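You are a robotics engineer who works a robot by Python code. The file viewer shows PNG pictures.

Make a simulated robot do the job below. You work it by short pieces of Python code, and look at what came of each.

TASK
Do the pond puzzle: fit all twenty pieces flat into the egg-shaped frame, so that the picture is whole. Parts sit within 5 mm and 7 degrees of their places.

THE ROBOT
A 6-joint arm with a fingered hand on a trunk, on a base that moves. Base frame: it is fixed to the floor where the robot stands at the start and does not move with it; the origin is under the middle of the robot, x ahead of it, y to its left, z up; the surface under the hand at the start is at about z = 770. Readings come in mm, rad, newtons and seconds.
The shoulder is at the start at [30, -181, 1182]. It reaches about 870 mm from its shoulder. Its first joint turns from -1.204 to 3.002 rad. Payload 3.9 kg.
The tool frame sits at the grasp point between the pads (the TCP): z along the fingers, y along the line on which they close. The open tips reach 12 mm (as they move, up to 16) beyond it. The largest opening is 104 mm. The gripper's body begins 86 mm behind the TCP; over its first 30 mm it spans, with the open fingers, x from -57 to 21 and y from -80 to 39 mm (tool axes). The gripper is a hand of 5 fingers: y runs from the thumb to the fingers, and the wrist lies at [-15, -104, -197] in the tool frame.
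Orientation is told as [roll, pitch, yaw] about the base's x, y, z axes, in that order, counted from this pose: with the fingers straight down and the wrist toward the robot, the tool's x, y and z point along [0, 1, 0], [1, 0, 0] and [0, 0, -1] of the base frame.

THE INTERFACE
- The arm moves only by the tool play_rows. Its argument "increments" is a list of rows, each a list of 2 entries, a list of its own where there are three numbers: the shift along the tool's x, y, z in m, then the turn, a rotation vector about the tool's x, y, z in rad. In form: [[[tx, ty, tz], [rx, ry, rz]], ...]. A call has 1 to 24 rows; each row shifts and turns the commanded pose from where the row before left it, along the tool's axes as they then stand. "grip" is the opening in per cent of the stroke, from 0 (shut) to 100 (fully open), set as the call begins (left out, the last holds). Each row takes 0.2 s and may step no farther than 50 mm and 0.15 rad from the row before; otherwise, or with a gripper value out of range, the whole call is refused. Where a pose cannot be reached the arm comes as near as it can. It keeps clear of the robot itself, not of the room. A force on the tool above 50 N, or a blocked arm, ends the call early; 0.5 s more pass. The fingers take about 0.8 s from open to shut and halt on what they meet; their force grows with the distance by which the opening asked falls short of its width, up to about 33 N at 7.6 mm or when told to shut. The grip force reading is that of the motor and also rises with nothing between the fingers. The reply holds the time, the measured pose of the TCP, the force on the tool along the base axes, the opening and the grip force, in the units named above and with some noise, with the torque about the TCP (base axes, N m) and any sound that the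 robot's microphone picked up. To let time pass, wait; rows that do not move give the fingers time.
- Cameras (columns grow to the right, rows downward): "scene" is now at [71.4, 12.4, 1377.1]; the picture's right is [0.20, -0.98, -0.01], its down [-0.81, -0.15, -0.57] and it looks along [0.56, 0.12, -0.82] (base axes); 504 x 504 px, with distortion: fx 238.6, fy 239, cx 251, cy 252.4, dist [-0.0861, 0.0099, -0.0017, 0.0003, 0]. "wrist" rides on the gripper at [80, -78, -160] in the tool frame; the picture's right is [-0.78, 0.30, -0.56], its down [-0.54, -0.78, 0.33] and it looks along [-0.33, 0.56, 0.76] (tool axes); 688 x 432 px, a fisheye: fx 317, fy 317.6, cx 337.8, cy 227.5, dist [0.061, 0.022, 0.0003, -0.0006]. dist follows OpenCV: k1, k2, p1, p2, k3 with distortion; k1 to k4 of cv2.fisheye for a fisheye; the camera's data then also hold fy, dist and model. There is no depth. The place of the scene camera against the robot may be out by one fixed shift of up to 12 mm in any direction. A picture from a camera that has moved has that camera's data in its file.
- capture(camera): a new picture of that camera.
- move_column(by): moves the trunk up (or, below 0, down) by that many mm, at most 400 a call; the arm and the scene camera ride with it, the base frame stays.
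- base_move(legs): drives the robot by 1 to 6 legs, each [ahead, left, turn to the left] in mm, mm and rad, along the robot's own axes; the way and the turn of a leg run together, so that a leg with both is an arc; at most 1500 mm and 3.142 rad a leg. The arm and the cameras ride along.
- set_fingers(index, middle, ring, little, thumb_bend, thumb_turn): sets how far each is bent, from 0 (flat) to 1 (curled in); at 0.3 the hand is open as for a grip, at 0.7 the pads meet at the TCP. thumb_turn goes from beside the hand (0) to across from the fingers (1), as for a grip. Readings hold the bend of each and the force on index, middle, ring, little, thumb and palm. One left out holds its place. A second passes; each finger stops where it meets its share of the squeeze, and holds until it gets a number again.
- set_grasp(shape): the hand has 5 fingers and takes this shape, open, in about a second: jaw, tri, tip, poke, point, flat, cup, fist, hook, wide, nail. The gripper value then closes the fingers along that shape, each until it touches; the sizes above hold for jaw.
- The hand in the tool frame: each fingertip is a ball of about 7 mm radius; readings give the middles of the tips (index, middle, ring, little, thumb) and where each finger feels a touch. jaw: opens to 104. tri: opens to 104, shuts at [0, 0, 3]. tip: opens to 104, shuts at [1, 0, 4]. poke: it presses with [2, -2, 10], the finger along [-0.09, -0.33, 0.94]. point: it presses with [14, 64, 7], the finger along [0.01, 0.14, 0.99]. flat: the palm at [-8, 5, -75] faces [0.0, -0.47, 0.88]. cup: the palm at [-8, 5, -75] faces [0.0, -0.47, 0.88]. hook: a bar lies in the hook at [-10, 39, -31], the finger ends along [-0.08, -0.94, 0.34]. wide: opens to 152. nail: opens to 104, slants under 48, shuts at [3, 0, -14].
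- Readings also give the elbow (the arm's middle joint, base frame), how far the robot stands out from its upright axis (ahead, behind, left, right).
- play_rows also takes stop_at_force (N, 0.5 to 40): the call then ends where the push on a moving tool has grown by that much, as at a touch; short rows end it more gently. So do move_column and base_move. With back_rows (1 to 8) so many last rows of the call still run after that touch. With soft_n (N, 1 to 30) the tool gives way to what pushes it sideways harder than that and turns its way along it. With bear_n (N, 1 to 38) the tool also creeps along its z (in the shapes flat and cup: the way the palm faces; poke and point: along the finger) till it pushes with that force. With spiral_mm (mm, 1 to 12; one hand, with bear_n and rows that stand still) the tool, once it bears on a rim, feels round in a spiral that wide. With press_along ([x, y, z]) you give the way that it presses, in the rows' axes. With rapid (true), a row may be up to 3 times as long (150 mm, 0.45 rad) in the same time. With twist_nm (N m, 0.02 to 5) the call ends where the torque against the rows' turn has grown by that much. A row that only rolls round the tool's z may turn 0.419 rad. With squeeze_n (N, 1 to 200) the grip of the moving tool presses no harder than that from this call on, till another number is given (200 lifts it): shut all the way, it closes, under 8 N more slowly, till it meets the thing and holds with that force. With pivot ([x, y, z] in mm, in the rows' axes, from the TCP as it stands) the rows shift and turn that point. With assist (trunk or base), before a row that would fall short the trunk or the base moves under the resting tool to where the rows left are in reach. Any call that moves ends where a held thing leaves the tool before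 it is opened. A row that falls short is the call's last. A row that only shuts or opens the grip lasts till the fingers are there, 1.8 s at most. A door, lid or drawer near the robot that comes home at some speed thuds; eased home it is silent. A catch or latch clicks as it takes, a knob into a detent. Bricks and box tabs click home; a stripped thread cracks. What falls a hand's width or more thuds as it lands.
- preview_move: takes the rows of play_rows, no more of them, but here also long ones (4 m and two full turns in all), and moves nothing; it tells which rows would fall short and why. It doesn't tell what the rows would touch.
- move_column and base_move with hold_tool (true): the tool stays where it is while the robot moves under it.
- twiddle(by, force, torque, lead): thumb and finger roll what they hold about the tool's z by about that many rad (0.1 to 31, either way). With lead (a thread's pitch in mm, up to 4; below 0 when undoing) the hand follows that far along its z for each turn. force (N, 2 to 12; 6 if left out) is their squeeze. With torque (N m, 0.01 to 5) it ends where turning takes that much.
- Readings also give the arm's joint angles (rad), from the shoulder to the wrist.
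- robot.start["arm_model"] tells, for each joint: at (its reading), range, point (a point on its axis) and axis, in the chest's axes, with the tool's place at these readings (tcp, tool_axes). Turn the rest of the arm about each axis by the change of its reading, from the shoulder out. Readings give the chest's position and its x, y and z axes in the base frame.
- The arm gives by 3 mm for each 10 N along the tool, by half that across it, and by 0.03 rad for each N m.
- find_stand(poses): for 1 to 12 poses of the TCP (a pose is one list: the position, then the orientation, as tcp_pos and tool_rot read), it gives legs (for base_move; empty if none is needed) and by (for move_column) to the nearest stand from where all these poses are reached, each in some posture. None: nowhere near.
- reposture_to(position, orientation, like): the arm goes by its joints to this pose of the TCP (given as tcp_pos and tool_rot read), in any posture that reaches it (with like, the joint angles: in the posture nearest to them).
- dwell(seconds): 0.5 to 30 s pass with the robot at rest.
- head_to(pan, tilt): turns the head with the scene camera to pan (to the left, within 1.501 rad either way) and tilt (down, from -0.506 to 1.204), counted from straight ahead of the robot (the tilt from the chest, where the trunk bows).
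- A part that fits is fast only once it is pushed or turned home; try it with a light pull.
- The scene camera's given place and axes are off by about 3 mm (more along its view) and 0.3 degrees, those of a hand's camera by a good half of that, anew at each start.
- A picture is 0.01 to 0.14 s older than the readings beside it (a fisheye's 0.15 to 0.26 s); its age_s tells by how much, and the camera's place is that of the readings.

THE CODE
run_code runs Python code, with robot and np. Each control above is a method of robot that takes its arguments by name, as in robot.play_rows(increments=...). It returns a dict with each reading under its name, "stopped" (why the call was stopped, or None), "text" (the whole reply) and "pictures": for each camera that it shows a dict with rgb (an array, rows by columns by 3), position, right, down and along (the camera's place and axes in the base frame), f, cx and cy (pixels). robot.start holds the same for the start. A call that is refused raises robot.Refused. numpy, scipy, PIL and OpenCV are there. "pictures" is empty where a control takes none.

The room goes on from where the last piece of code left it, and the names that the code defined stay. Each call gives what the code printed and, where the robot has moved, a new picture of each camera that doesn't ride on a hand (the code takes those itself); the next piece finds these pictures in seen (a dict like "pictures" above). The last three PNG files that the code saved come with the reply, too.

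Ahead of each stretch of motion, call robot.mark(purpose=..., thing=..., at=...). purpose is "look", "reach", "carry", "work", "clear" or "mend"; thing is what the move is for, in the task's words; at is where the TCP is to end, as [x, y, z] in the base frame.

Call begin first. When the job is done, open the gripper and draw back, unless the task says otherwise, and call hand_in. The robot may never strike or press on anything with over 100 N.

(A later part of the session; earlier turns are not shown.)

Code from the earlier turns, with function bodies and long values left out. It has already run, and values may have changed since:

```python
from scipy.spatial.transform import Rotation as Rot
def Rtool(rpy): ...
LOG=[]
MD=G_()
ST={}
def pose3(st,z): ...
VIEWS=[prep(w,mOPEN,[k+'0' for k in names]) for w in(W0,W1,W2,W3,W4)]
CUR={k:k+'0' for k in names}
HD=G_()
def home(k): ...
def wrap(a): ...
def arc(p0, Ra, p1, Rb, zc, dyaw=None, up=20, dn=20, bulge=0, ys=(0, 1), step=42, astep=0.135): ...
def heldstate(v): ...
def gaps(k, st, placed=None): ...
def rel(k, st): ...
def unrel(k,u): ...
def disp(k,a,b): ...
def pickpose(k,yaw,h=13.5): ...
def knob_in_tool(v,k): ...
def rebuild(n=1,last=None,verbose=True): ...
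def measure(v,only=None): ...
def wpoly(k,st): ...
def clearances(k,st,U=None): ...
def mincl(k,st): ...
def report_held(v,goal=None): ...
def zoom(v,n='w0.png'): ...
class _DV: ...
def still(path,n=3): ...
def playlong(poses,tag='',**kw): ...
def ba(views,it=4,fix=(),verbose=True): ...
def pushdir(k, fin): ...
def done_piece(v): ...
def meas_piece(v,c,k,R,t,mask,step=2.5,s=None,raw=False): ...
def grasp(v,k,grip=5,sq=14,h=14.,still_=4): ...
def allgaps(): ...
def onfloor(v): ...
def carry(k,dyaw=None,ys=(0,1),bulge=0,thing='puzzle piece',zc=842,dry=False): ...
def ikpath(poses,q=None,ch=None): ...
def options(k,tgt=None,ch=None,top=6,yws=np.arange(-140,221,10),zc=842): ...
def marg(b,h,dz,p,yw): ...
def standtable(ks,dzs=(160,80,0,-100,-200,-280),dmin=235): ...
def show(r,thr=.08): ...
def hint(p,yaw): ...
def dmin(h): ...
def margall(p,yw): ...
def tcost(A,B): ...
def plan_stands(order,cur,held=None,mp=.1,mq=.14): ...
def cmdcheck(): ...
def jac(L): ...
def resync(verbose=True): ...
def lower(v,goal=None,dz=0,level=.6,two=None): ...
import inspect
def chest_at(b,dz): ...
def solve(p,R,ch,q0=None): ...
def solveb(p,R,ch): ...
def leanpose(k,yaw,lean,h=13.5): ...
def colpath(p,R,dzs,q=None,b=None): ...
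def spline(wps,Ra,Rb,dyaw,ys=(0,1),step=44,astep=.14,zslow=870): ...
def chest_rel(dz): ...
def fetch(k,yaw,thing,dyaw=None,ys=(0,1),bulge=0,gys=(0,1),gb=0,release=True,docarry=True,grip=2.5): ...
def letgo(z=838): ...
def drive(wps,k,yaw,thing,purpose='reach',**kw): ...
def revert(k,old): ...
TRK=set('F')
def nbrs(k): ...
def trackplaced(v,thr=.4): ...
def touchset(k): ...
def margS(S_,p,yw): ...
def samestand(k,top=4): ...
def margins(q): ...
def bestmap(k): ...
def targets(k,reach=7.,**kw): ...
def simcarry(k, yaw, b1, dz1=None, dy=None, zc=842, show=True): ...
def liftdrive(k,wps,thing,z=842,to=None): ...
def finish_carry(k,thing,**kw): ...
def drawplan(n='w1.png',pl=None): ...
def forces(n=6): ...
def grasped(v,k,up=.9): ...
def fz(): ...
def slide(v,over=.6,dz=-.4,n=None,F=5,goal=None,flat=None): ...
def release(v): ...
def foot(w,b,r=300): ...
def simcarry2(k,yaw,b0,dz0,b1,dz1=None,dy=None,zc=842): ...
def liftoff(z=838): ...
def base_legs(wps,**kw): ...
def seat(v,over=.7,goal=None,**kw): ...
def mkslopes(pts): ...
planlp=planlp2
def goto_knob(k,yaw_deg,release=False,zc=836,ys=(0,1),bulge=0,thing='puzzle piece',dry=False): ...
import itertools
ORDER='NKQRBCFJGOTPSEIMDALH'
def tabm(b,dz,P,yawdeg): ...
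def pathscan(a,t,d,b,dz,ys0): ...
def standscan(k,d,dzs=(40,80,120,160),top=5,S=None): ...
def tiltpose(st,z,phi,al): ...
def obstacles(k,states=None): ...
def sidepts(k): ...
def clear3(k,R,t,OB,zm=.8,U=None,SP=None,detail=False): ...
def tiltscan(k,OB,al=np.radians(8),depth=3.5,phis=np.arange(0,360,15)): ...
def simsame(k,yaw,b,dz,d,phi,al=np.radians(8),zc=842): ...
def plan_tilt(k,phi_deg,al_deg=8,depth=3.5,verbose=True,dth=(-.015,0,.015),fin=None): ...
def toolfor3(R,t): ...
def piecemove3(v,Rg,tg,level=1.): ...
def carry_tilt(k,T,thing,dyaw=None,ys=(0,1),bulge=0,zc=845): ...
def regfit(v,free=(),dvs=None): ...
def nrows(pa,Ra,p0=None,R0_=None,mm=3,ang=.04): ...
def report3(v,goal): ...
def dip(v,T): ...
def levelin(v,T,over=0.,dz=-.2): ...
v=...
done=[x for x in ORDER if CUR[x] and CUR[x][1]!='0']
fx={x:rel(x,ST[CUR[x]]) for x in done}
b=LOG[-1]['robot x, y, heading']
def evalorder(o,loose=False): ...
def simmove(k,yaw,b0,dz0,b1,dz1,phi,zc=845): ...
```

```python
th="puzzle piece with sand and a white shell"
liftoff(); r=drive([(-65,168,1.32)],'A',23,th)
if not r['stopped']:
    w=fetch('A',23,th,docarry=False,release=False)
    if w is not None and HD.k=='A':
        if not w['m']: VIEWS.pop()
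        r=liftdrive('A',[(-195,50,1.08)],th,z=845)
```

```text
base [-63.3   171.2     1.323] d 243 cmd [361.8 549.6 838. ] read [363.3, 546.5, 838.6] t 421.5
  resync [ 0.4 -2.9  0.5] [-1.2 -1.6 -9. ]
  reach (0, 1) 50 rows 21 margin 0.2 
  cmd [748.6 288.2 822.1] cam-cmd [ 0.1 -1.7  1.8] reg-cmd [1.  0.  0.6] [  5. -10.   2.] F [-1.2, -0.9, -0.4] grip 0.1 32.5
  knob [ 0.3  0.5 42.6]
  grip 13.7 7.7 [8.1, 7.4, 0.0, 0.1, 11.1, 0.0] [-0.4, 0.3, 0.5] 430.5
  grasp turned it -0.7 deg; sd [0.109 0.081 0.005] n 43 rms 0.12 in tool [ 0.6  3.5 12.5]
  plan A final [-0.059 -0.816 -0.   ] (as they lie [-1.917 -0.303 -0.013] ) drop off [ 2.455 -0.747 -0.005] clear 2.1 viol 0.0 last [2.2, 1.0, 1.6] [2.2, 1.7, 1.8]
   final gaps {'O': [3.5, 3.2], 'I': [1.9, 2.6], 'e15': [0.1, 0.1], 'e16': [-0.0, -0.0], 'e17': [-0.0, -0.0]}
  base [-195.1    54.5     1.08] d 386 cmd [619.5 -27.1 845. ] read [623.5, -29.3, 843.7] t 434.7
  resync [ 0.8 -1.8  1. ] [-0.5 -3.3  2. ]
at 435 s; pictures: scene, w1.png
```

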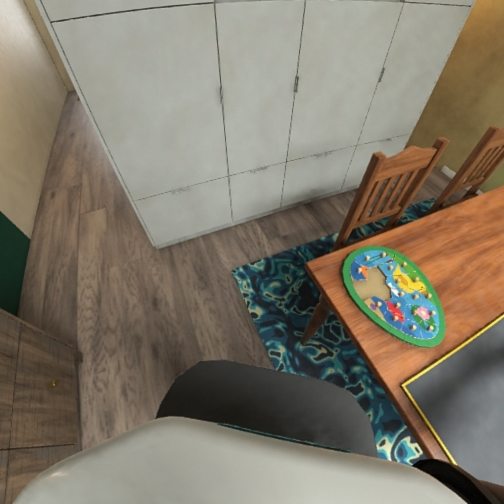

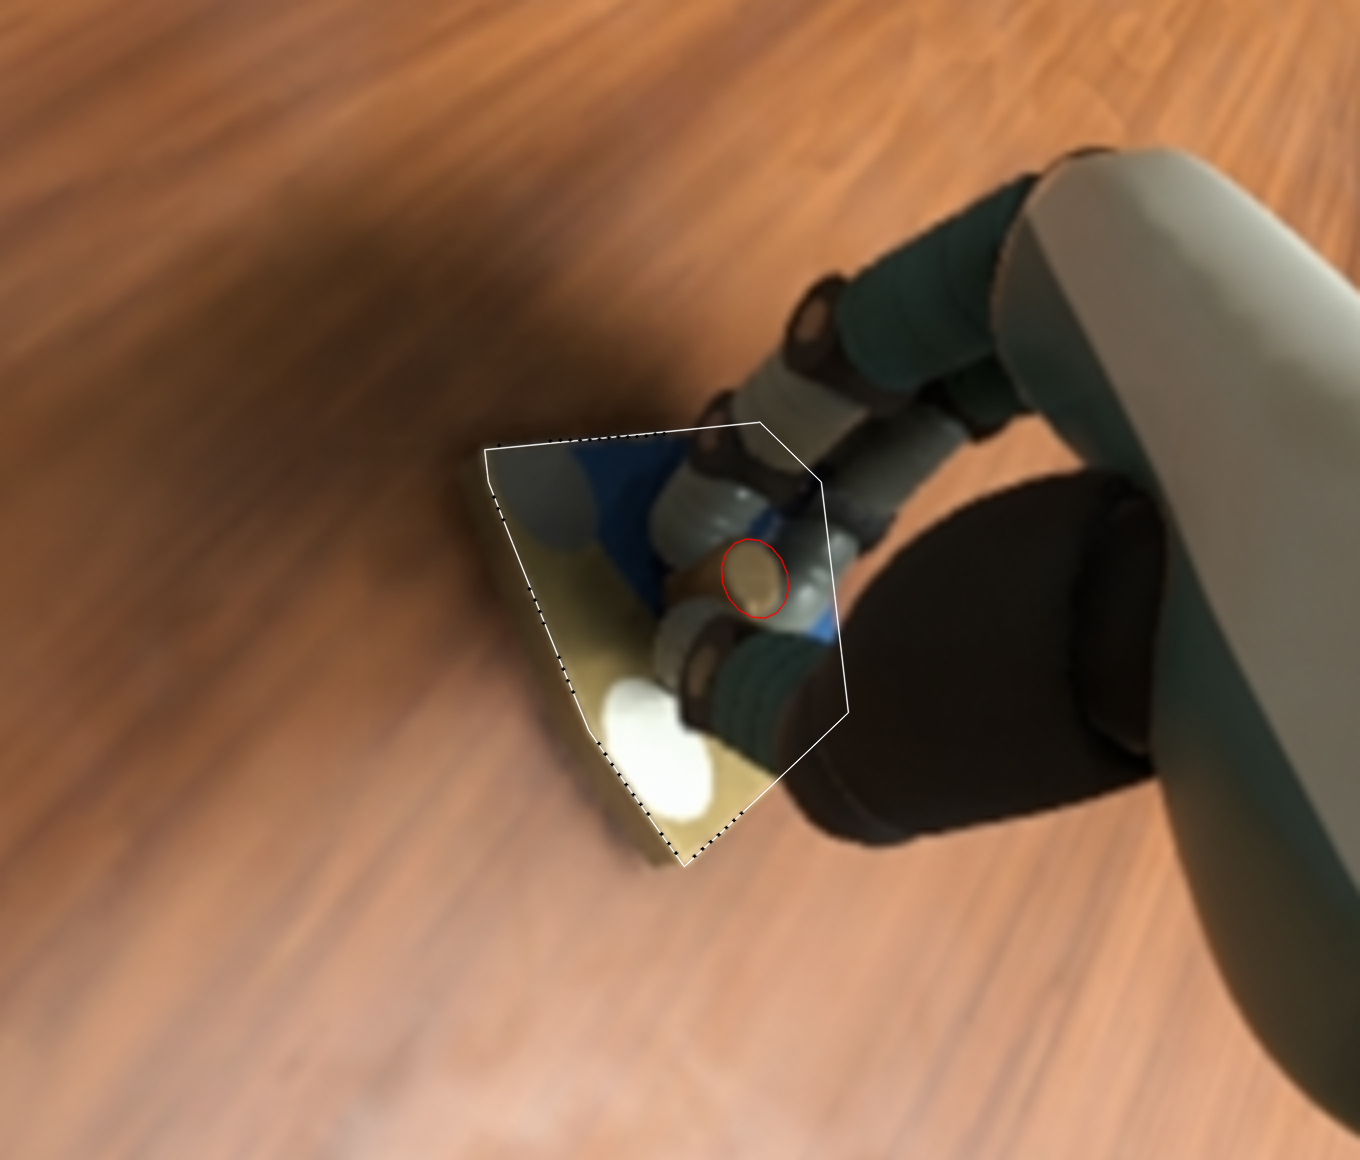

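```python
TI=plan_tilt('A',85); TRK.clear(); TRK.update('DI'); v=carry_tilt('A',TI,th)
if v is not None: rebuild(1,2); targets('A'); TI=plan_tilt('A',85); report3(v,TI.dip); zoom(v); allgaps()
```

```text
tilt 85 h 11.1 dip [ 2.5 -1.   0. ] c1 3.3 flat [2.5 0.5 0. ] front 0.6 rear 3.3 fin [-0.82 -0.03  0.  ]
  carry (0.3, 1) -110 rows 18 margin 0.12 end 0.2 
  BA n 39205 px 0.128 EG [165.36 118.6    0.2 ]; d [0.29]; df [0.82]; zr [786.16]; wr [21.15]; zt [785.56]; zb [779.77]; zp [788.48]; he [-1.94  1.86 -0.49  2.17 -3.56 -0.26]; fr [360.32 327.29  -1.46]
  plan A final [-0.059 -0.826 -0.   ] (as they lie [-1.776 -0.384 -0.013] ) drop off [ 2.4   -0.745 -0.005] clear 2.1 viol 0.0 last [2.2, 1.0, 1.6] [2.2, 1.7, 1.8]
   final gaps {'O': [3.5, 3.2], 'I': [1.9, 2.6], 'e15': [0.1, 0.1], 'e16': [-0.0, -0.0], 'e17': [-0.0, -0.0]}
  tilt 85 h 11.1 dip [ 2.5 -1.   0. ] c1 3.4 flat [2.5 0.5 0. ] front 0.6 rear 3.3 fin [-0.83 -0.03  0.  ]
  cmd [265.3 363.7 818.8] cam-cmd [-0.  -0.5  0.4] reg-cmd [ 0.8 -1.4  0.5] [ 4. -1. -1.] F [-0.3, 0.7, 0.0] grip 14.5 8.0
  inhand [0.38 0.09 0.15] [-0.4 -0.2  3.3] n 25 rms 0.17 | z-seat 18.8 tilt [1. 8.] err [ 0.87 -1.88] 3.4 deg clear -1.54
   deepest 4.6 highest bottom 14.4 in: {} flat: {'O': [-1.5, 0.7], 'I': [2.3, 6.2], 'e15': [3.5, 3.8], 'e16': [2.7, 5.1], 'e17': [4.1, 5.6]} mean F [0.13, 0.12, -0.29]
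   B3 [1.177 0.457 0.01 ] {'C': [0.5, 0.2], 'G': [0.3, 0.3], 'J': [0.2, 0.1], 'R': [0.5, 0.6], 'N': [0.1, 0.1], 'K': [0.1, 0.4]}
   C3 [1.052 0.048 0.019] {'D': [0.5, 0.8], 'G': [0.1, 0.4], 'B': [0.2, 0.5], 'K': [0.1, 0.4], 'Q': [0.1, 1.0], 'T': [0.3, 0.8]}
   D2 [ 0.412  1.027 -0.017] {'G': [2.6, 1.1], 'C': [0.8, 0.4], 'T': [0.3, -0.5], 'M': [3.0, 1.8]}
   E1 [-1.205  0.79  -0.005] {'I': [0.1, 0.5], 'M': [1.1, 1.0], 'S': [0.2, 0.1], 'e11': [-0.3, -0.5], 'e12': [-0.2, -0.3], 'e13': [0.0, -0.1]}
   F2 [2.117 0.402 0.002] {'R': [0.3, 0.1], 'J': [0.7, 0.2], 'O': [0.1, -0.0], 'e19': [0.3, 0.4], 'e20': [0.1, 0.1]}
   G1 [1.428 0.164 0.012] {'B': [0.3, 0.3], 'C': [0.4, 0.1], 'D': [1.1, 2.6], 'J': [1.0, 0.9]}
   I2 [-1.052  1.097 -0.013] {'E': [0.5, 0.1], 'e13': [0.8, 0.6], 'e14': [1.2, 0.7], 'e15': [1.3, 0.9]}
   J2 [2.008 0.074 0.013] {'B': [0.1, 0.2], 'G': [0.9, 1.0], 'O': [0.0, 0.2], 'F': [0.2, 0.7]}
   K3 [0.702 0.371 0.001] {'Q': [0.2, 0.2], 'C': [0.4, 0.0], 'B': [0.4, 0.1], 'N': [0.4, 0.1], 'e1': [0.0, 0.0], 'e2': [0.1, 0.1], 'e3': [0.2, 0.2]}
   M1 [-1.238  1.563  0.005] {'E': [1.0, 1.1], 'D': [1.8, 3.0], 'P': [-0.2, -0.3], 'S': [-0.4, 0.0]}
   N5 [0.669 0.717 0.008] {'K': [0.1, 0.4], 'B': [0.1, 0.1], 'R': [0.2, 0.2], 'e22': [0.5, 0.6], 'e23': [0.1, 0.4], 'e0': [-0.1, 0.2], 'e1': [-0.1, 0.1]}
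   O2 [2.67  0.222 0.006] {'F': [-0.0, 0.1], 'J': [0.2, 0.0], 'e17': [0.7, 0.8], 'e18': [0.3, 0.6], 'e19': [0.2, 0.2]}
   P5 [0.807 0.524 0.008] {'S': [1.6, 2.1], 'M': [-0.3, -0.2], 'T': [0.8, 1.2], 'e6': [0.0, 0.1], 'e7': [0.2, 0.6], 'e8': [0.8, 1.0]}
   Q1 [0.925 0.046 0.001] {'T': [0.3, 0.3], 'C': [1.0, 0.1], 'K': [0.2, 0.2], 'e3': [0.3, 0.3], 'e4': [0.4, 0.4], 'e5': [0.6, 0.6]}
   R4 [1.473 0.707 0.007] {'N': [0.2, 0.2], 'B': [0.6, 0.5], 'F': [0.1, 0.3], 'e20': [0.5, 0.6], 'e21': [0.3, 0.5], 'e22': [0.1, 0.2]}
   S1 [-0.779  0.327 -0.003] {'E': [0.1, 0.2], 'M': [0.1, -0.4], 'P': [2.0, 1.6], 'e8': [0.3, 0.3], 'e9': [0.1, 0.0], 'e10': [-0.0, -0.1], 'e11': [-0.1, -0.1]}
   T2 [1.187 0.058 0.001] {'P': [1.2, 0.8], 'D': [-0.5, 0.3], 'C': [0.8, 0.3], 'Q': [0.3, 0.3], 'e5': [0.5, 0.5], 'e6': [0.7, 0.7]}
at 440 s; pictures: scene, w0.png
```

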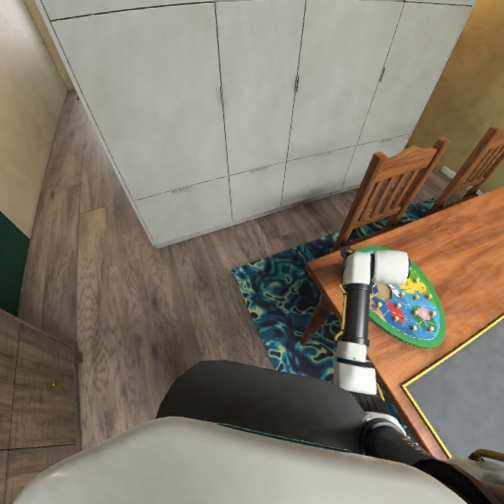

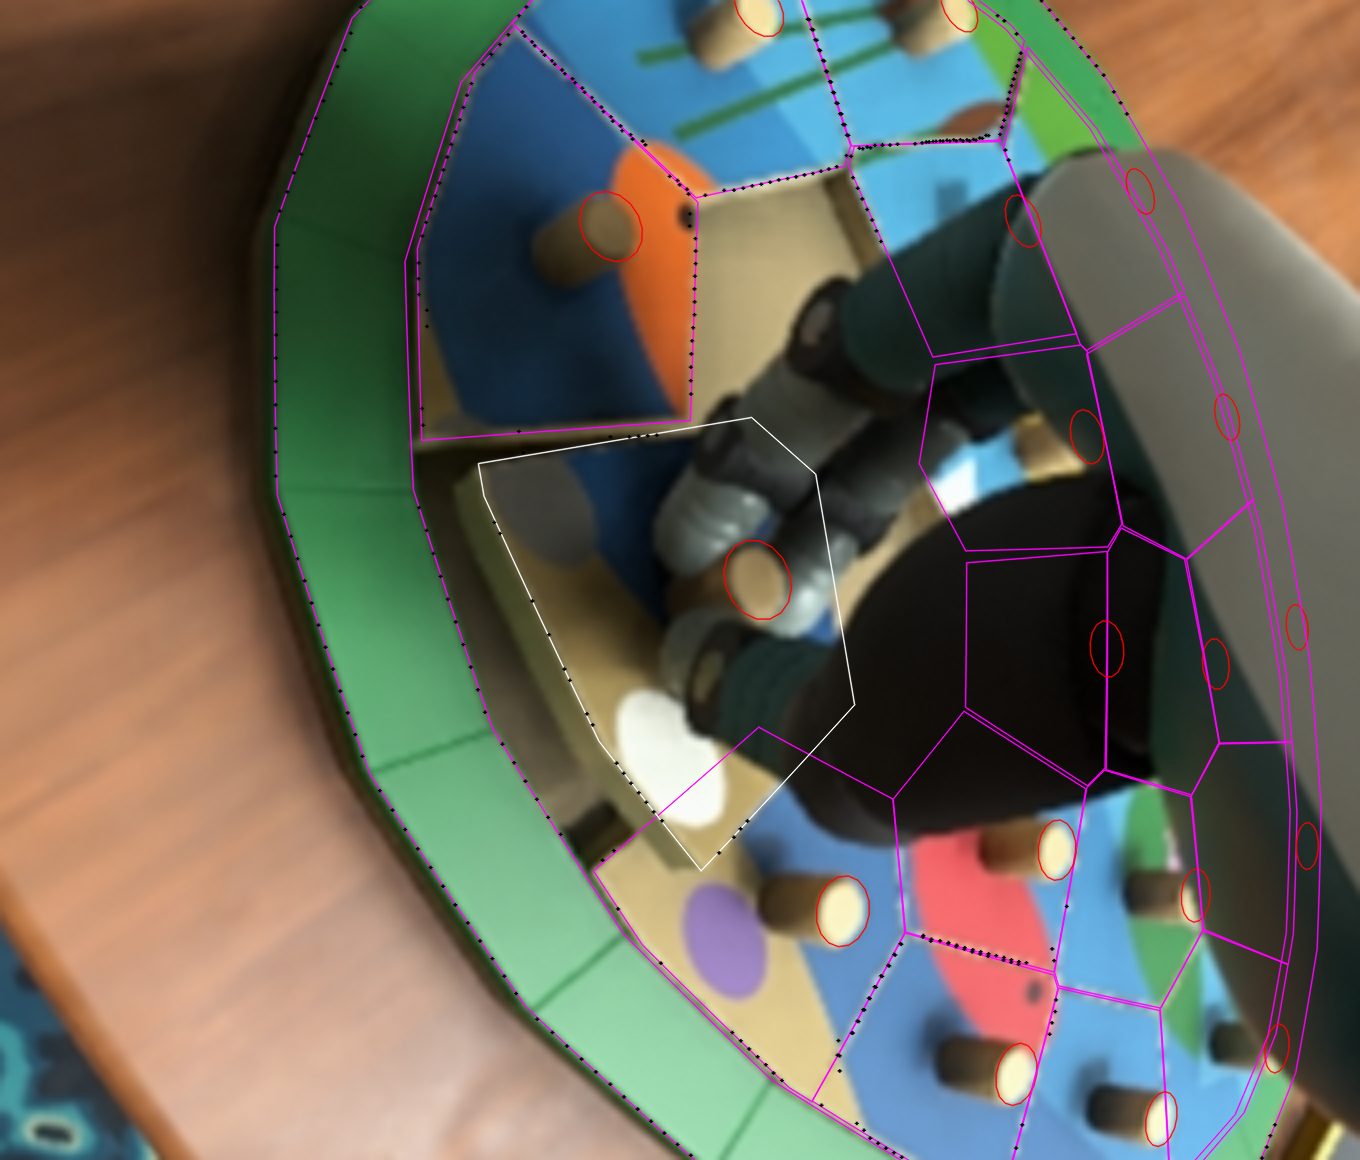

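```python
v=dip(v,TI); zoom(v)
```

```text
shifted:  O(2.8,1.1,-1.1)
  cmd [264.3 365.7 811. ] cam-cmd [ 2.  -2.1  1.2] reg-cmd [ 2.  -0.9  0.2] [ 2. -6.  2.] F [-0.8, -0.1, -0.4] grip 13.9 8.0
  inhand [ 0.37  0.   -0.03] [0.  0.2 4.3] n 35 rms 0.19 | z-seat 10.6 tilt [0.2 7.6] err [1.28 0.59] 1.3 deg clear 0.59
   deepest -3.9 highest bottom 5.5 in: {'I': 2.0, 'rim': 4.1} flat: {'O': [0.6, 2.1], 'I': [0.6, 2.5], 'e15': [3.9, 4.1], 'e16': [4.0, 4.9], 'e17': [4.6, 5.2]} mean F [0.08, 0.04, -0.24]
at 441 s; pictures: scene, w0.png
```

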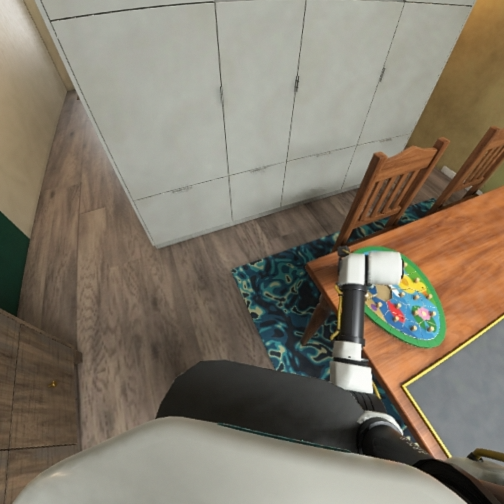

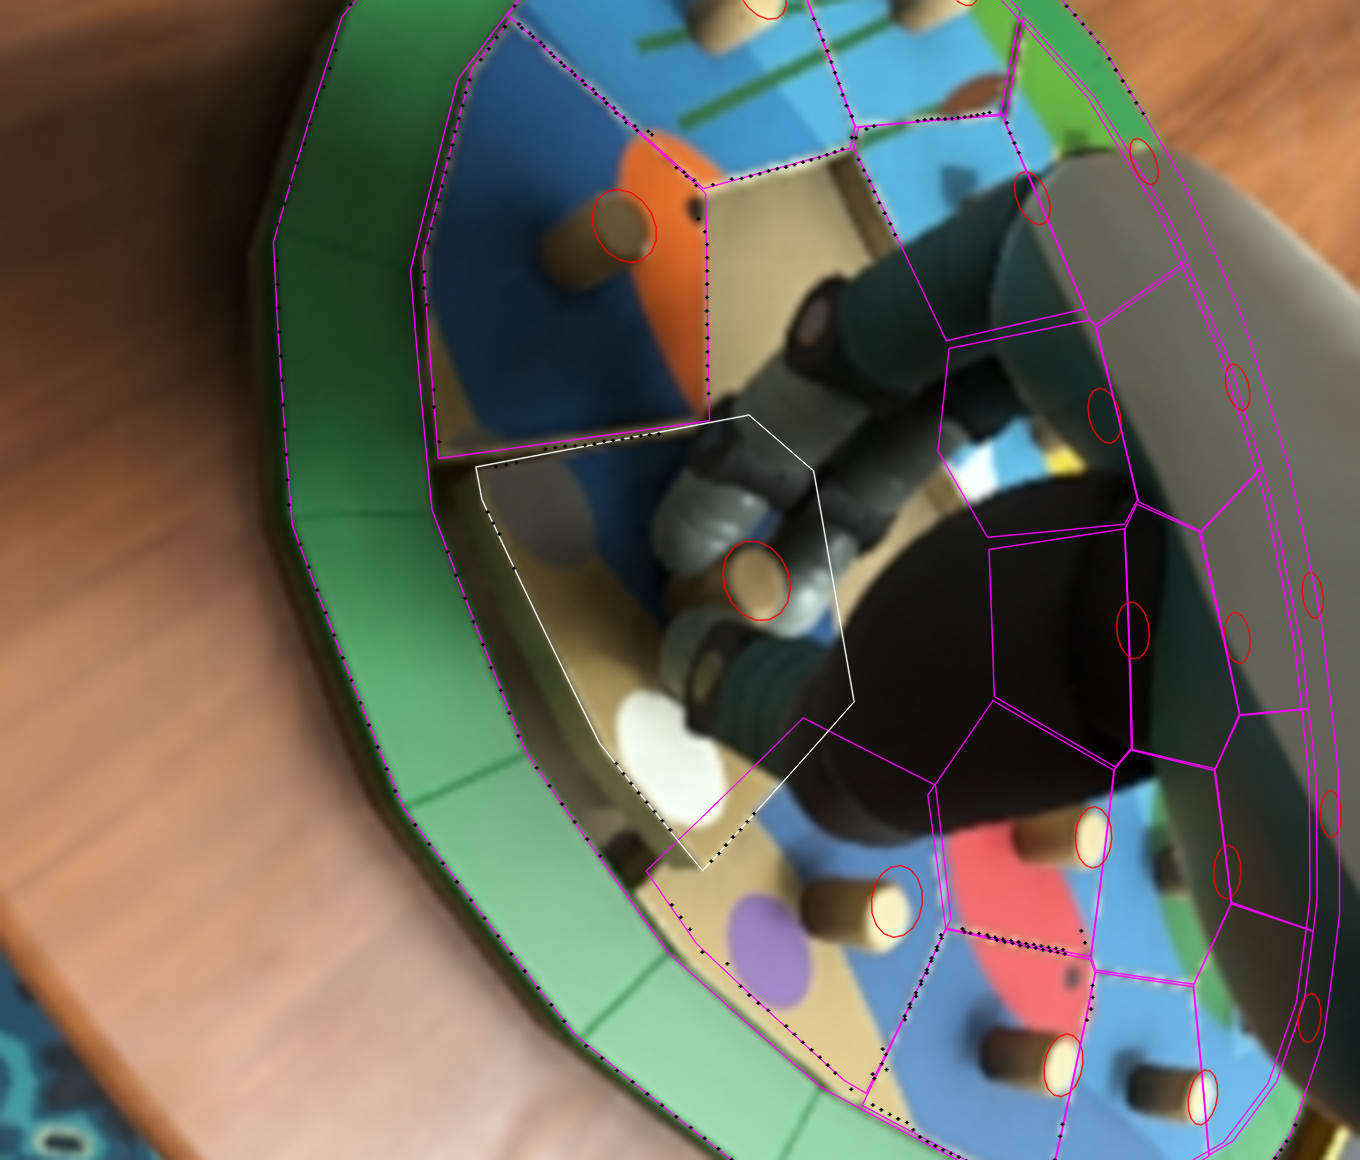

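```python
revert('O','O2'); TRK.clear(); TRK.update('IE'); measure(v); regfit(v); report3(v,TI.dip)
v=levelin(v,TI)
if heldstate(v)[1]<MD.zp+2.5: print(pushdir('A',HD.fin)); v=slide(v,over=.7)
zoom(v)
```

```text
cmd [264.3 365.7 811. ] cam-cmd [ 2.  -2.1  1.2] reg-cmd [ 2.  -0.9  0.2] [ 2. -6.  3.] F [-0.8, -0.1, -0.4] grip 13.9 8.0
  inhand [ 0.29 -0.09  0.42] [-0.3 -0.1  3.6] n 30 rms 0.10 | z-seat 11.0 tilt [0.5 8. ] err [1.14 0.65] 0.5 deg clear 0.92
   deepest -3.6 highest bottom 6.2 in: {'I': 2.3, 'rim': 4.3} flat: {'O': [2.3, 2.4], 'I': [0.8, 2.1], 'e15': [4.1, 4.2], 'e16': [4.2, 4.6], 'e17': [4.4, 4.7]} mean F [0.08, 0.04, -0.24]
  cmd [263.  364.9 799.6] cam-cmd [2.2 0.  2.2] reg-cmd [ 2.5 -0.7  2.2] [ 6. -4.  0.] F [-0.4, -0.6, 3.3] grip 14.2 6.9
  inhand [ 0.81 -1.12  0.64] [-0.2 -0.5  0.3] n 36 rms 0.17 | z-seat 2.0 tilt [-0.   0.1] err [-0.61 -0.46] -3.4 deg clear 0.03
   deepest -8.1 highest bottom -8.0 in: {'I': 0.0, 'O': 2.1, 'rim': 0.9} flat: {'O': [5.0, 2.2], 'I': [2.5, 0.0], 'e15': [4.2, 3.8], 'e16': [4.5, 2.1], 'e17': [2.5, 0.9]} mean F [-0.44, -0.71, 3.38]
[-0.893 -0.012]
  cmd [259.7 364.8 797.2] cam-cmd [ 2.9 -0.6  4.5] reg-cmd [ 3.2 -0.7  4.3] [ 7. -5. -5.] F [0.7, -1.2, 6.0] grip 14.2 6.9
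  inhand [ 0.61 -0.18  0.12] [-0.   0.3  0.1] n 37 rms 0.08 | z-seat 1.2 tilt [-0.1 -0.8] err [0.98 0.46] -0.5 deg clear 0.78
   mean F [1.89, -0.08, 6.41] gaps {'O': [4.1, 3.4], 'I': [1.4, 1.7], 'e15': [1.0, 1.0], 'e16': [1.2, 0.8], 'e17': [1.0, 0.8]}
at 445 s; pictures: scene, w0.png
```

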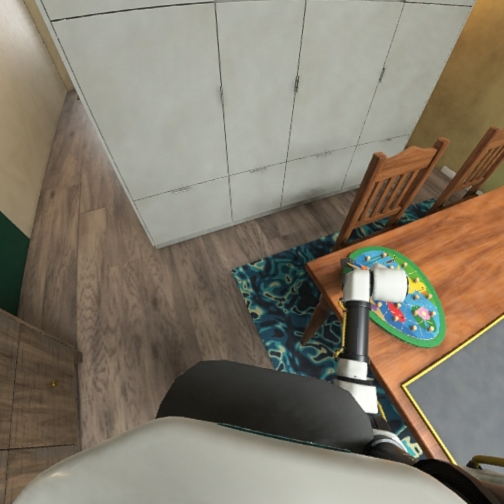

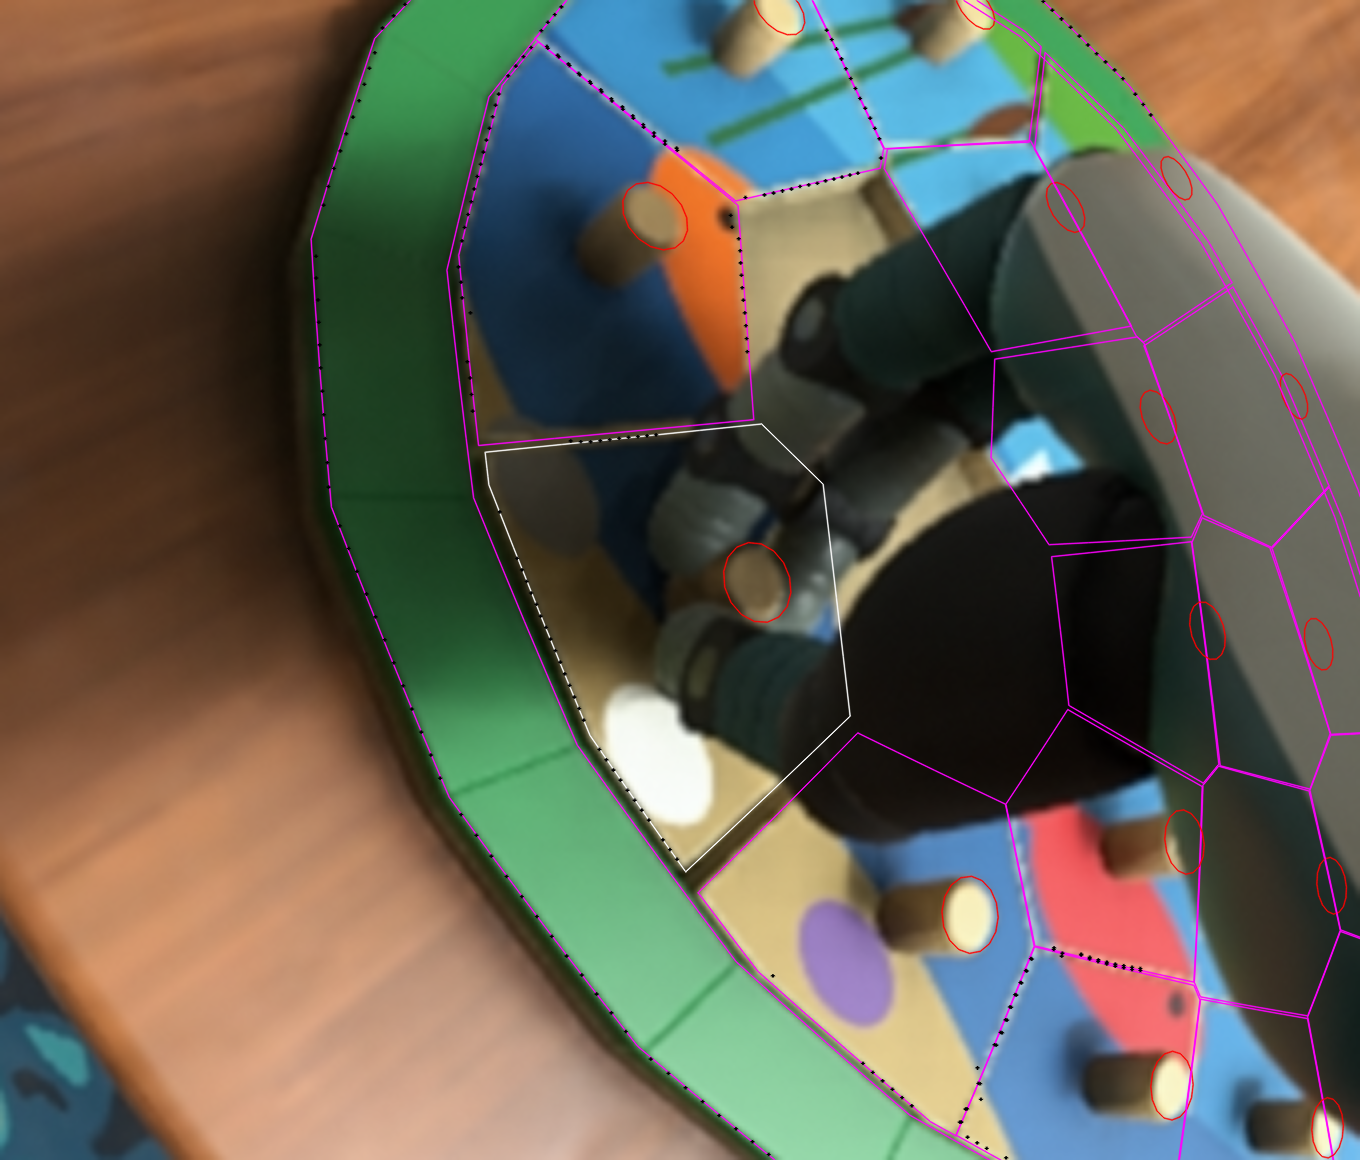

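```python
st=onfloor(v); print((st-HD.fin).round(2),gaps('A',st))
v=slide(v,over=.7,dz=1.2); zoom(v)
```

```text
[ 1.68  0.64 -0.02] {'O': [4.5, 3.3], 'I': [1.3, 0.9], 'e15': [2.0, 1.9], 'e16': [2.3, 1.4], 'e17': [1.7, 1.1]}
  cmd [257.5 364.1 798.5] cam-cmd [ 2.2 -0.4  3.8] reg-cmd [ 3.2 -0.6  2.9] [ 7. -6. -1.] F [1.9, -0.9, 4.2] grip 13.9 6.2
  inhand [-0.26  0.95  0.11] [ 0.1  0.2 -0.3] n 33 rms 0.13 | z-seat -0.1 tilt [-0.1 -0.2] err [0.32 0.5 ] -0.1 deg clear 0.21
   mean F [2.71, -1.25, 4.15] gaps {'O': [4.0, 3.7], 'I': [1.4, 2.0], 'e15': [0.2, 0.2], 'e16': [0.3, 0.3], 'e17': [0.4, 0.4]}
   flat: err [0.28 0.5 ] -0.2 gaps {'O': [4.1, 3.6], 'I': [1.4, 1.9], 'e15': [0.2, 0.2], 'e16': [0.4, 0.2], 'e17': [0.3, 0.2]}
at 446 s; pictures: scene, w0.png
```

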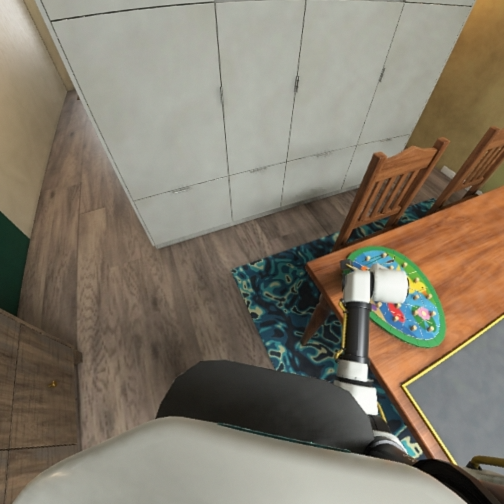

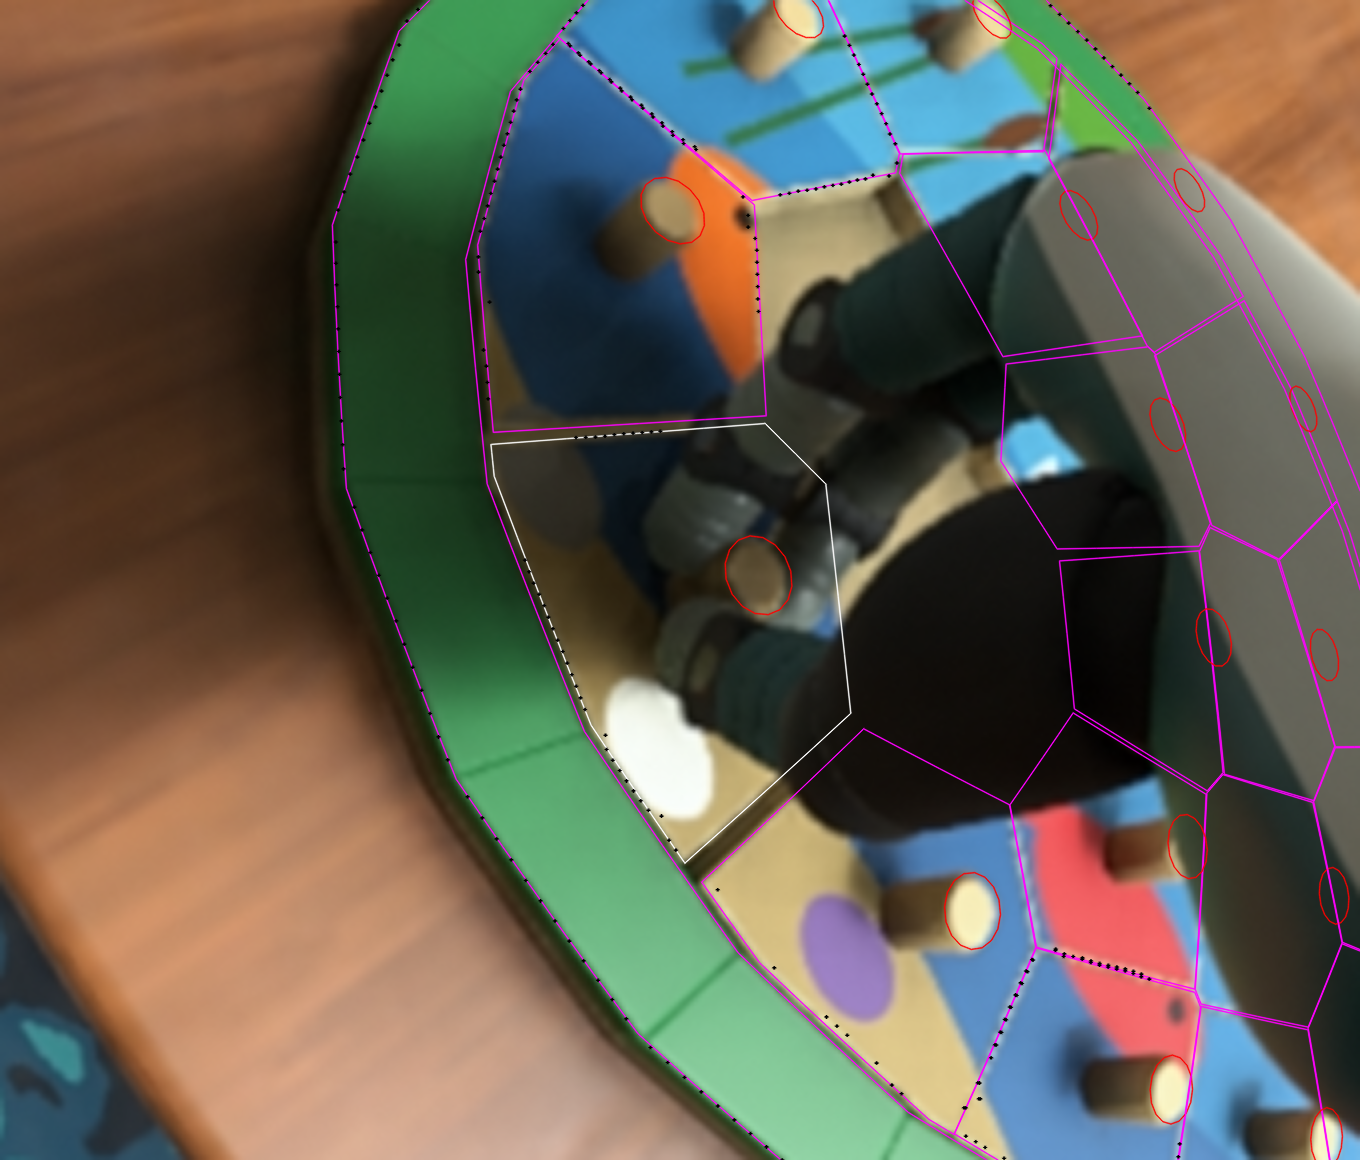

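```python
w=release(v); b=np.array(LOG[-1]['robot x, y, heading']); allgaps()
pl=plan_stands('LH',[b[0],b[1],b[2],80],mp=.17,mq=.25)
for dz in(120,160):
  for yaw in(-30,-20,-10,0):
    print('L',dz,yaw,simmove('L',yaw,b,dz,[-149,75,1.1],dz,155),simmove('L',yaw,b,dz,b,dz,155))
```

```text
shifted:  (A: into rim, ignored) F(1.3,-0.5,-2.1) O(3.6,1.2,0.7)
  release moved A [0. 0.] 0.0 tool axes [0. 0.] gaps {'O': [3.7, 2.8], 'I': [1.4, 1.9], 'e15': [0.2, 0.2], 'e16': [0.4, 0.2], 'e17': [0.3, 0.2]}
   A1 [-0.529 -0.488 -0.004] {'O': [3.7, 2.8], 'I': [1.4, 1.9], 'e15': [0.2, 0.2], 'e16': [0.4, 0.2], 'e17': [0.3, 0.2]}
   B3 [1.177 0.457 0.01 ] {'C': [0.5, 0.2], 'G': [0.3, 0.3], 'J': [0.2, 0.1], 'R': [0.5, 0.6], 'N': [0.1, 0.1], 'K': [0.1, 0.4]}
   C3 [1.052 0.048 0.019] {'D': [0.5, 0.8], 'G': [0.1, 0.4], 'B': [0.2, 0.5], 'K': [0.1, 0.4], 'Q': [0.1, 1.0], 'T': [0.3, 0.8]}
   D2 [ 0.412  1.027 -0.017] {'G': [2.6, 1.1], 'C': [0.8, 0.4], 'T': [0.3, -0.5], 'M': [3.0, 1.8]}
   E1 [-1.205  0.79  -0.005] {'I': [0.1, 0.5], 'M': [1.1, 1.0], 'S': [0.2, 0.1], 'e11': [-0.3, -0.5], 'e12': [-0.2, -0.3], 'e13': [0.0, -0.1]}
   F3 [ 2.715  1.626 -0.034] {'R': [0.0, -1.9], 'J': [1.1, -1.2], 'O': [1.4, -0.5], 'e19': [2.4, 1.2], 'e20': [0.8, -0.1]}
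   G1 [1.428 0.164 0.012] {'B': [0.3, 0.3], 'C': [0.4, 0.1], 'D': [1.1, 2.6], 'J': [1.0, 0.9]}
   I2 [-1.052  1.097 -0.013] {'A': [1.9, 1.4], 'E': [0.5, 0.1], 'e13': [0.8, 0.6], 'e14': [1.2, 0.7], 'e15': [1.3, 0.9]}
   J2 [2.008 0.074 0.013] {'B': [0.1, 0.2], 'G': [0.9, 1.0], 'O': [-2.7, -2.8], 'F': [-1.3, 1.0]}
   K3 [0.702 0.371 0.001] {'Q': [0.2, 0.2], 'C': [0.4, 0.0], 'B': [0.4, 0.1], 'N': [0.4, 0.1], 'e1': [0.0, 0.0], 'e2': [0.1, 0.1], 'e3': [0.2, 0.2]}
   M1 [-1.238  1.563  0.005] {'E': [1.0, 1.1], 'D': [1.8, 3.0], 'P': [-0.2, -0.3], 'S': [-0.4, 0.0]}
   N5 [0.669 0.717 0.008] {'K': [0.1, 0.4], 'B': [0.1, 0.1], 'R': [0.2, 0.2], 'e22': [0.5, 0.6], 'e23': [0.1, 0.4], 'e0': [-0.1, 0.2], 'e1': [-0.1, 0.1]}
   O3 [1.828 3.894 0.018] {'F': [-0.5, 1.5], 'J': [-2.8, -2.7], 'A': [2.7, 3.6], 'e17': [4.1, 4.4], 'e18': [3.9, 4.7], 'e19': [4.1, 4.2]}
   P5 [0.807 0.524 0.008] {'S': [1.6, 2.1], 'M': [-0.3, -0.2], 'T': [0.8, 1.2], 'e6': [0.0, 0.1], 'e7': [0.2, 0.6], 'e8': [0.8, 1.0]}
   Q1 [0.925 0.046 0.001] {'T': [0.3, 0.3], 'C': [1.0, 0.1], 'K': [0.2, 0.2], 'e3': [0.3, 0.3], 'e4': [0.4, 0.4], 'e5': [0.6, 0.6]}
   R4 [1.473 0.707 0.007] {'N': [0.2, 0.2], 'B': [0.6, 0.5], 'F': [-1.9, -0.0], 'e20': [0.5, 0.6], 'e21': [0.3, 0.5], 'e22': [0.1, 0.2]}
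   S1 [-0.779  0.327 -0.003] {'E': [0.1, 0.2], 'M': [0.1, -0.4], 'P': [2.0, 1.6], 'e8': [0.3, 0.3], 'e9': [0.1, 0.0], 'e10': [-0.0, -0.1], 'e11': [-0.1, -0.1]}
   T2 [1.187 0.058 0.001] {'P': [1.2, 0.8], 'D': [-0.5, 0.3], 'C': [0.8, 0.3], 'Q': [0.3, 0.3], 'e5': [0.5, 0.5], 'e6': [0.7, 0.7]}
total 13.8
L [-193.59  -65.      0.8    80.  ] [-197.45  -30.      1.     80.  ] [50.   -5.46  0.18  0.34]
H [-197.45  -30.      1.     80.  ] [-201.32    5.      1.1    80.  ] [ 10.   -46.56   0.19   0.29]
L 120 -30 (0.27, -0.36) (0.27, -0.36)
L 120 -20 (0.2, -0.16) (0.2, -0.16)
L 120 -10 (0.06, -9.0) (0.06, -9.0)
L 120 0 (-0.02, -9.0) (-0.02, -9.0)
L 160 -30 (0.35, 0.23, (0.14, [0.15, 0.19], 0, (0, 1), [0.65, -0.06, 0.53, -0.68, -1.38, 1.96])) (0.35, 0.23, (-9.0, [-9.0, -9.0], 0, (0, 1), [1.08, -0.02, -0.33, -0.73, -0.99, 2.19]))
L 160 -20 (0.23, 0.21, (0.2, [0.23, 0.3], -60, (0, 1), [0.55, -0.06, 0.7, -0.7, -1.33, 1.78])) (0.23, 0.21, (-9.0, [-9.0, -9.0], 0, (0, 1), [0.92, -0.02, -0.02, -0.75, -1.04, 1.97]))
L 160 -10 (0.13, 0.07, (0.12, [0.24, 0.31], -60, (0, 1), [0.47, -0.06, 0.83, -0.7, -1.26, 1.6])) (0.13, 0.07, (0.08, [0.08, 0.11], 0, (0, 1), [0.71, -0.01, 0.41, -0.71, -1.09, 1.69]))
L 160 0 (0.14, -0.02) (0.14, -0.02)
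at 448 s; pictures: scene
```

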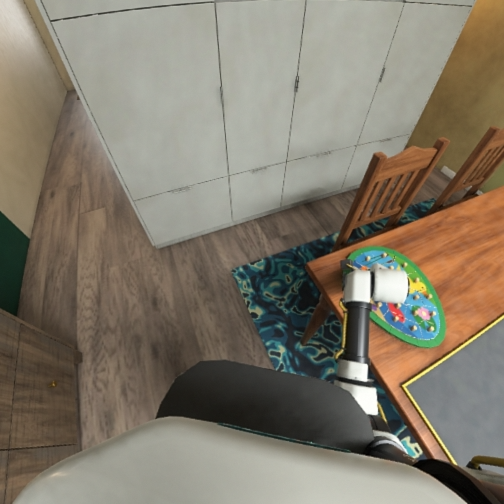

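```python
revert('O','O2'); revert('F','F2'); measure(w); regfit(w)
exec(inspect.getsource(trackplaced).replace("if rim<-.35:","if rim<-.35 or min(min(g) for g in gaps(s[0],old[s]+d).values())<min(-.9,min(min(g) for g in gaps(s[0],old[s]).values())-.4):"))
for b0 in([-194,-65,.8],[-180,-60,.75],[-150,-50,.75],[-150,-80,.8]):
  for yaw in(50,60,70):
    print('L',b0,yaw,simmove('L',yaw,b0,80,[-190,-20,1.0],80,155))
for b0 in([-197,-30,1.0],[-190,-20,1.0],[-170,-10,.95]):
  for yaw in(10,20,30):
    print('H',b0,yaw,simmove('H',yaw,b0,80,[-195,10,1.12],80,0))
for yaw in(-15,-5): print('H160',yaw,simmove('H',yaw,[-149,75,1.1],160,[-210,140,1.12],160,0))
```

```text
L [-194, -65, 0.8] 50 (0.37, 0.16, (0.25, [0.26, 0.35], -120, (0, 1), [0.64, -0.04, 0.95, -0.19, -0.95, 0.3]))
L [-194, -65, 0.8] 60 (-9.0, -0.23)
L [-194, -65, 0.8] 70 (-9.0, -9.0)
L [-180, -60, 0.75] 50 (0.41, 0.2, (0.25, [0.26, 0.35], -60, (0, 1), [0.64, -0.04, 0.95, -0.19, -0.95, 0.3]))
L [-180, -60, 0.75] 60 (0.3, 0.29, (0.31, [0.31, 0.4], -60, (0, 1), [0.64, -0.0, 0.97, -0.02, -0.96, 0.06]))
L [-180, -60, 0.75] 70 (-9.0, 0.3)
L [-150, -50, 0.75] 50 (0.24, -0.06)
L [-150, -50, 0.75] 60 (0.31, 0.06, (0.19, [0.31, 0.4], -120, (0, 1), [0.64, -0.0, 0.97, -0.02, -0.96, 0.06]))
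L [-150, -50, 0.75] 70 (0.36, 0.18, (0.28, [0.38, 0.43], -120, (0, 0.7), [0.66, 0.03, 0.97, 0.15, -0.98, -0.17]))
L [-150, -80, 0.8] 50 (0.16, -0.23)
L [-150, -80, 0.8] 60 (0.22, -0.07)
L [-150, -80, 0.8] 70 (0.31, 0.07, (0.19, [0.38, 0.43], -120, (0, 1), [0.66, 0.03, 0.97, 0.15, -0.98, -0.17]))
H [-197, -30, 1.0] 10 (0.37, 0.3, (0.24, [0.32, 0.39], 0, (0, 1), [0.64, -0.0, 0.86, -0.62, -1.62, 1.77]))
H [-197, -30, 1.0] 20 (0.31, 0.27, (0.31, [0.37, 0.4], -60, (0, 1), [0.57, -0.0, 0.98, -0.63, -1.55, 1.6]))
H [-197, -30, 1.0] 30 (-9.0, 0.27)
H [-190, -20, 1.0] 10 (0.42, 0.24, (0.24, [0.32, 0.39], 0, (0, 1), [0.64, -0.0, 0.86, -0.62, -1.62, 1.77]))
H [-190, -20, 1.0] 20 (0.37, 0.2, (0.27, [0.37, 0.4], -60, (0, 1), [0.57, -0.0, 0.98, -0.63, -1.55, 1.6]))
H [-190, -20, 1.0] 30 (0.22, 0.2, (0.28, [0.43, 0.41], -120, (0, 1), [0.5, 0.01, 1.09, -0.62, -1.48, 1.43]))
H [-170, -10, 0.95] 10 (0.46, 0.23, (0.24, [0.32, 0.39], 0, (0, 1), [0.64, -0.0, 0.86, -0.62, -1.62, 1.77]))
H [-170, -10, 0.95] 20 (0.41, 0.19, (0.28, [0.37, 0.4], -60, (0, 1), [0.57, -0.0, 0.98, -0.63, -1.55, 1.6]))
H [-170, -10, 0.95] 30 (0.39, 0.18, (0.29, [0.43, 0.41], -120, (0, 1), [0.5, 0.01, 1.09, -0.62, -1.48, 1.43]))
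H160 -15 (0.28, 0.32, (0.21, [0.28, 0.35], -120, (0.3, 1), [0.47, 0.13, 0.82, -0.41, -1.66, 2.14]))
H160 -5 (0.26, 0.27, (0.24, [0.33, 0.4], 0, (0, 1), [0.4, 0.13, 0.93, -0.46, -1.6, 1.99]))
at 448 s; pictures: none, as the robot has not moved
```

```python
th="puzzle piece with the orange fish's body"
liftoff(); r=drive([(-180,-60,.75)],'L',60,th); b=np.array(LOG[-1]['robot x, y, heading'])
ev=[(simmove('L',yaw,b,80,[-190,-18,1.02],80,155),yaw) for yaw in(54,57,60,63)]; print(ev); yaw=max(ev,key=lambda e:min(e[0][:2]))[1]
if not r['stopped']:
    w=fetch('L',yaw,th,docarry=False,release=False)
    if w is not None and HD.k=='L':
        print(list(w['m']),w['dv'].round(2))
        if not w['m']: VIEWS.pop()
        r=liftdrive('L',[(-190,-18,1.02)],th,z=845)
```

```text
base [-176.3    -58.6      0.746] d 380 cmd [352.5  85.7 838. ] read [348.8, 87.4, 835.7] t 451.2
  resync [-5.1  1.2 -0.6] [ 3.  -0.5  3. ]
[((0.42, 0.22, (0.29, [0.32, 0.4], -60, (0, 1), [0.62, -0.0, 1.0, -0.11, -0.97, 0.21])), 54), ((0.39, 0.24, (0.31, [0.34, 0.41], -60, (0, 1), [0.62, 0.01, 1.0, -0.06, -0.97, 0.14])), 57), ((0.33, 0.27, (0.33, [0.36, 0.42], -60, (0, 1), [0.62, 0.02, 1.01, -0.01, -0.97, 0.07])), 60), ((0.25, 0.3, (0.35, [0.38, 0.43], -60, (0, 1), [0.62, 0.03, 1.01, 0.04, -0.98, 0.0])), 63)]
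  reach (0, 0.7) 50 rows 12 margin 0.1 
  cmd [ 517.4 -272.3  827.6] cam-cmd [-0.1  2.6  2.7] reg-cmd [-0.3  1.7  2.5] [ 2. -1. -3.] F [0.4, 0.1, 0.1] grip 0.0 31.8
  knob [-1.1  0.4 43.9]
  grip 14.5 7.5 [9.9, 4.4, 0.0, 0.1, 10.4, 0.0] [-0.1, 0.5, -0.1] 458.3
  grasp turned it 5.9 deg; sd [0.087 0.062 0.004] n 49 rms 0.2 in tool [ 1.2  4.3 13.6]
['H0'] [ 1.69  0.59  0.59  1.56 -1.44 -1.13]
  plan L final [-0.666 -0.    -0.   ] (as they lie [-0.919  0.462 -0.   ] ) drop off [ 0.932 -0.398 -0.005] clear 0.82 viol 0.0 last [0.0, 0.9, 1.6] [0.0, 1.7, 1.8]
   final gaps {'A': [0.7, 0.6], 'D': [1.8, 2.2], 'M': [2.2, 1.9], 'E': [1.1, 1.3], 'I': [-0.3, 0.3]}
  base [-185.6    -14.7      1.022] d 385 cmd [540.7 -33.2 845. ] read [535.6, -40.3, 844.8] t 461.5
  resync [-6.7 -7.   1. ] [-0.2 -1.  -7.6]
at 462 s; pictures: scene, w1.png
```

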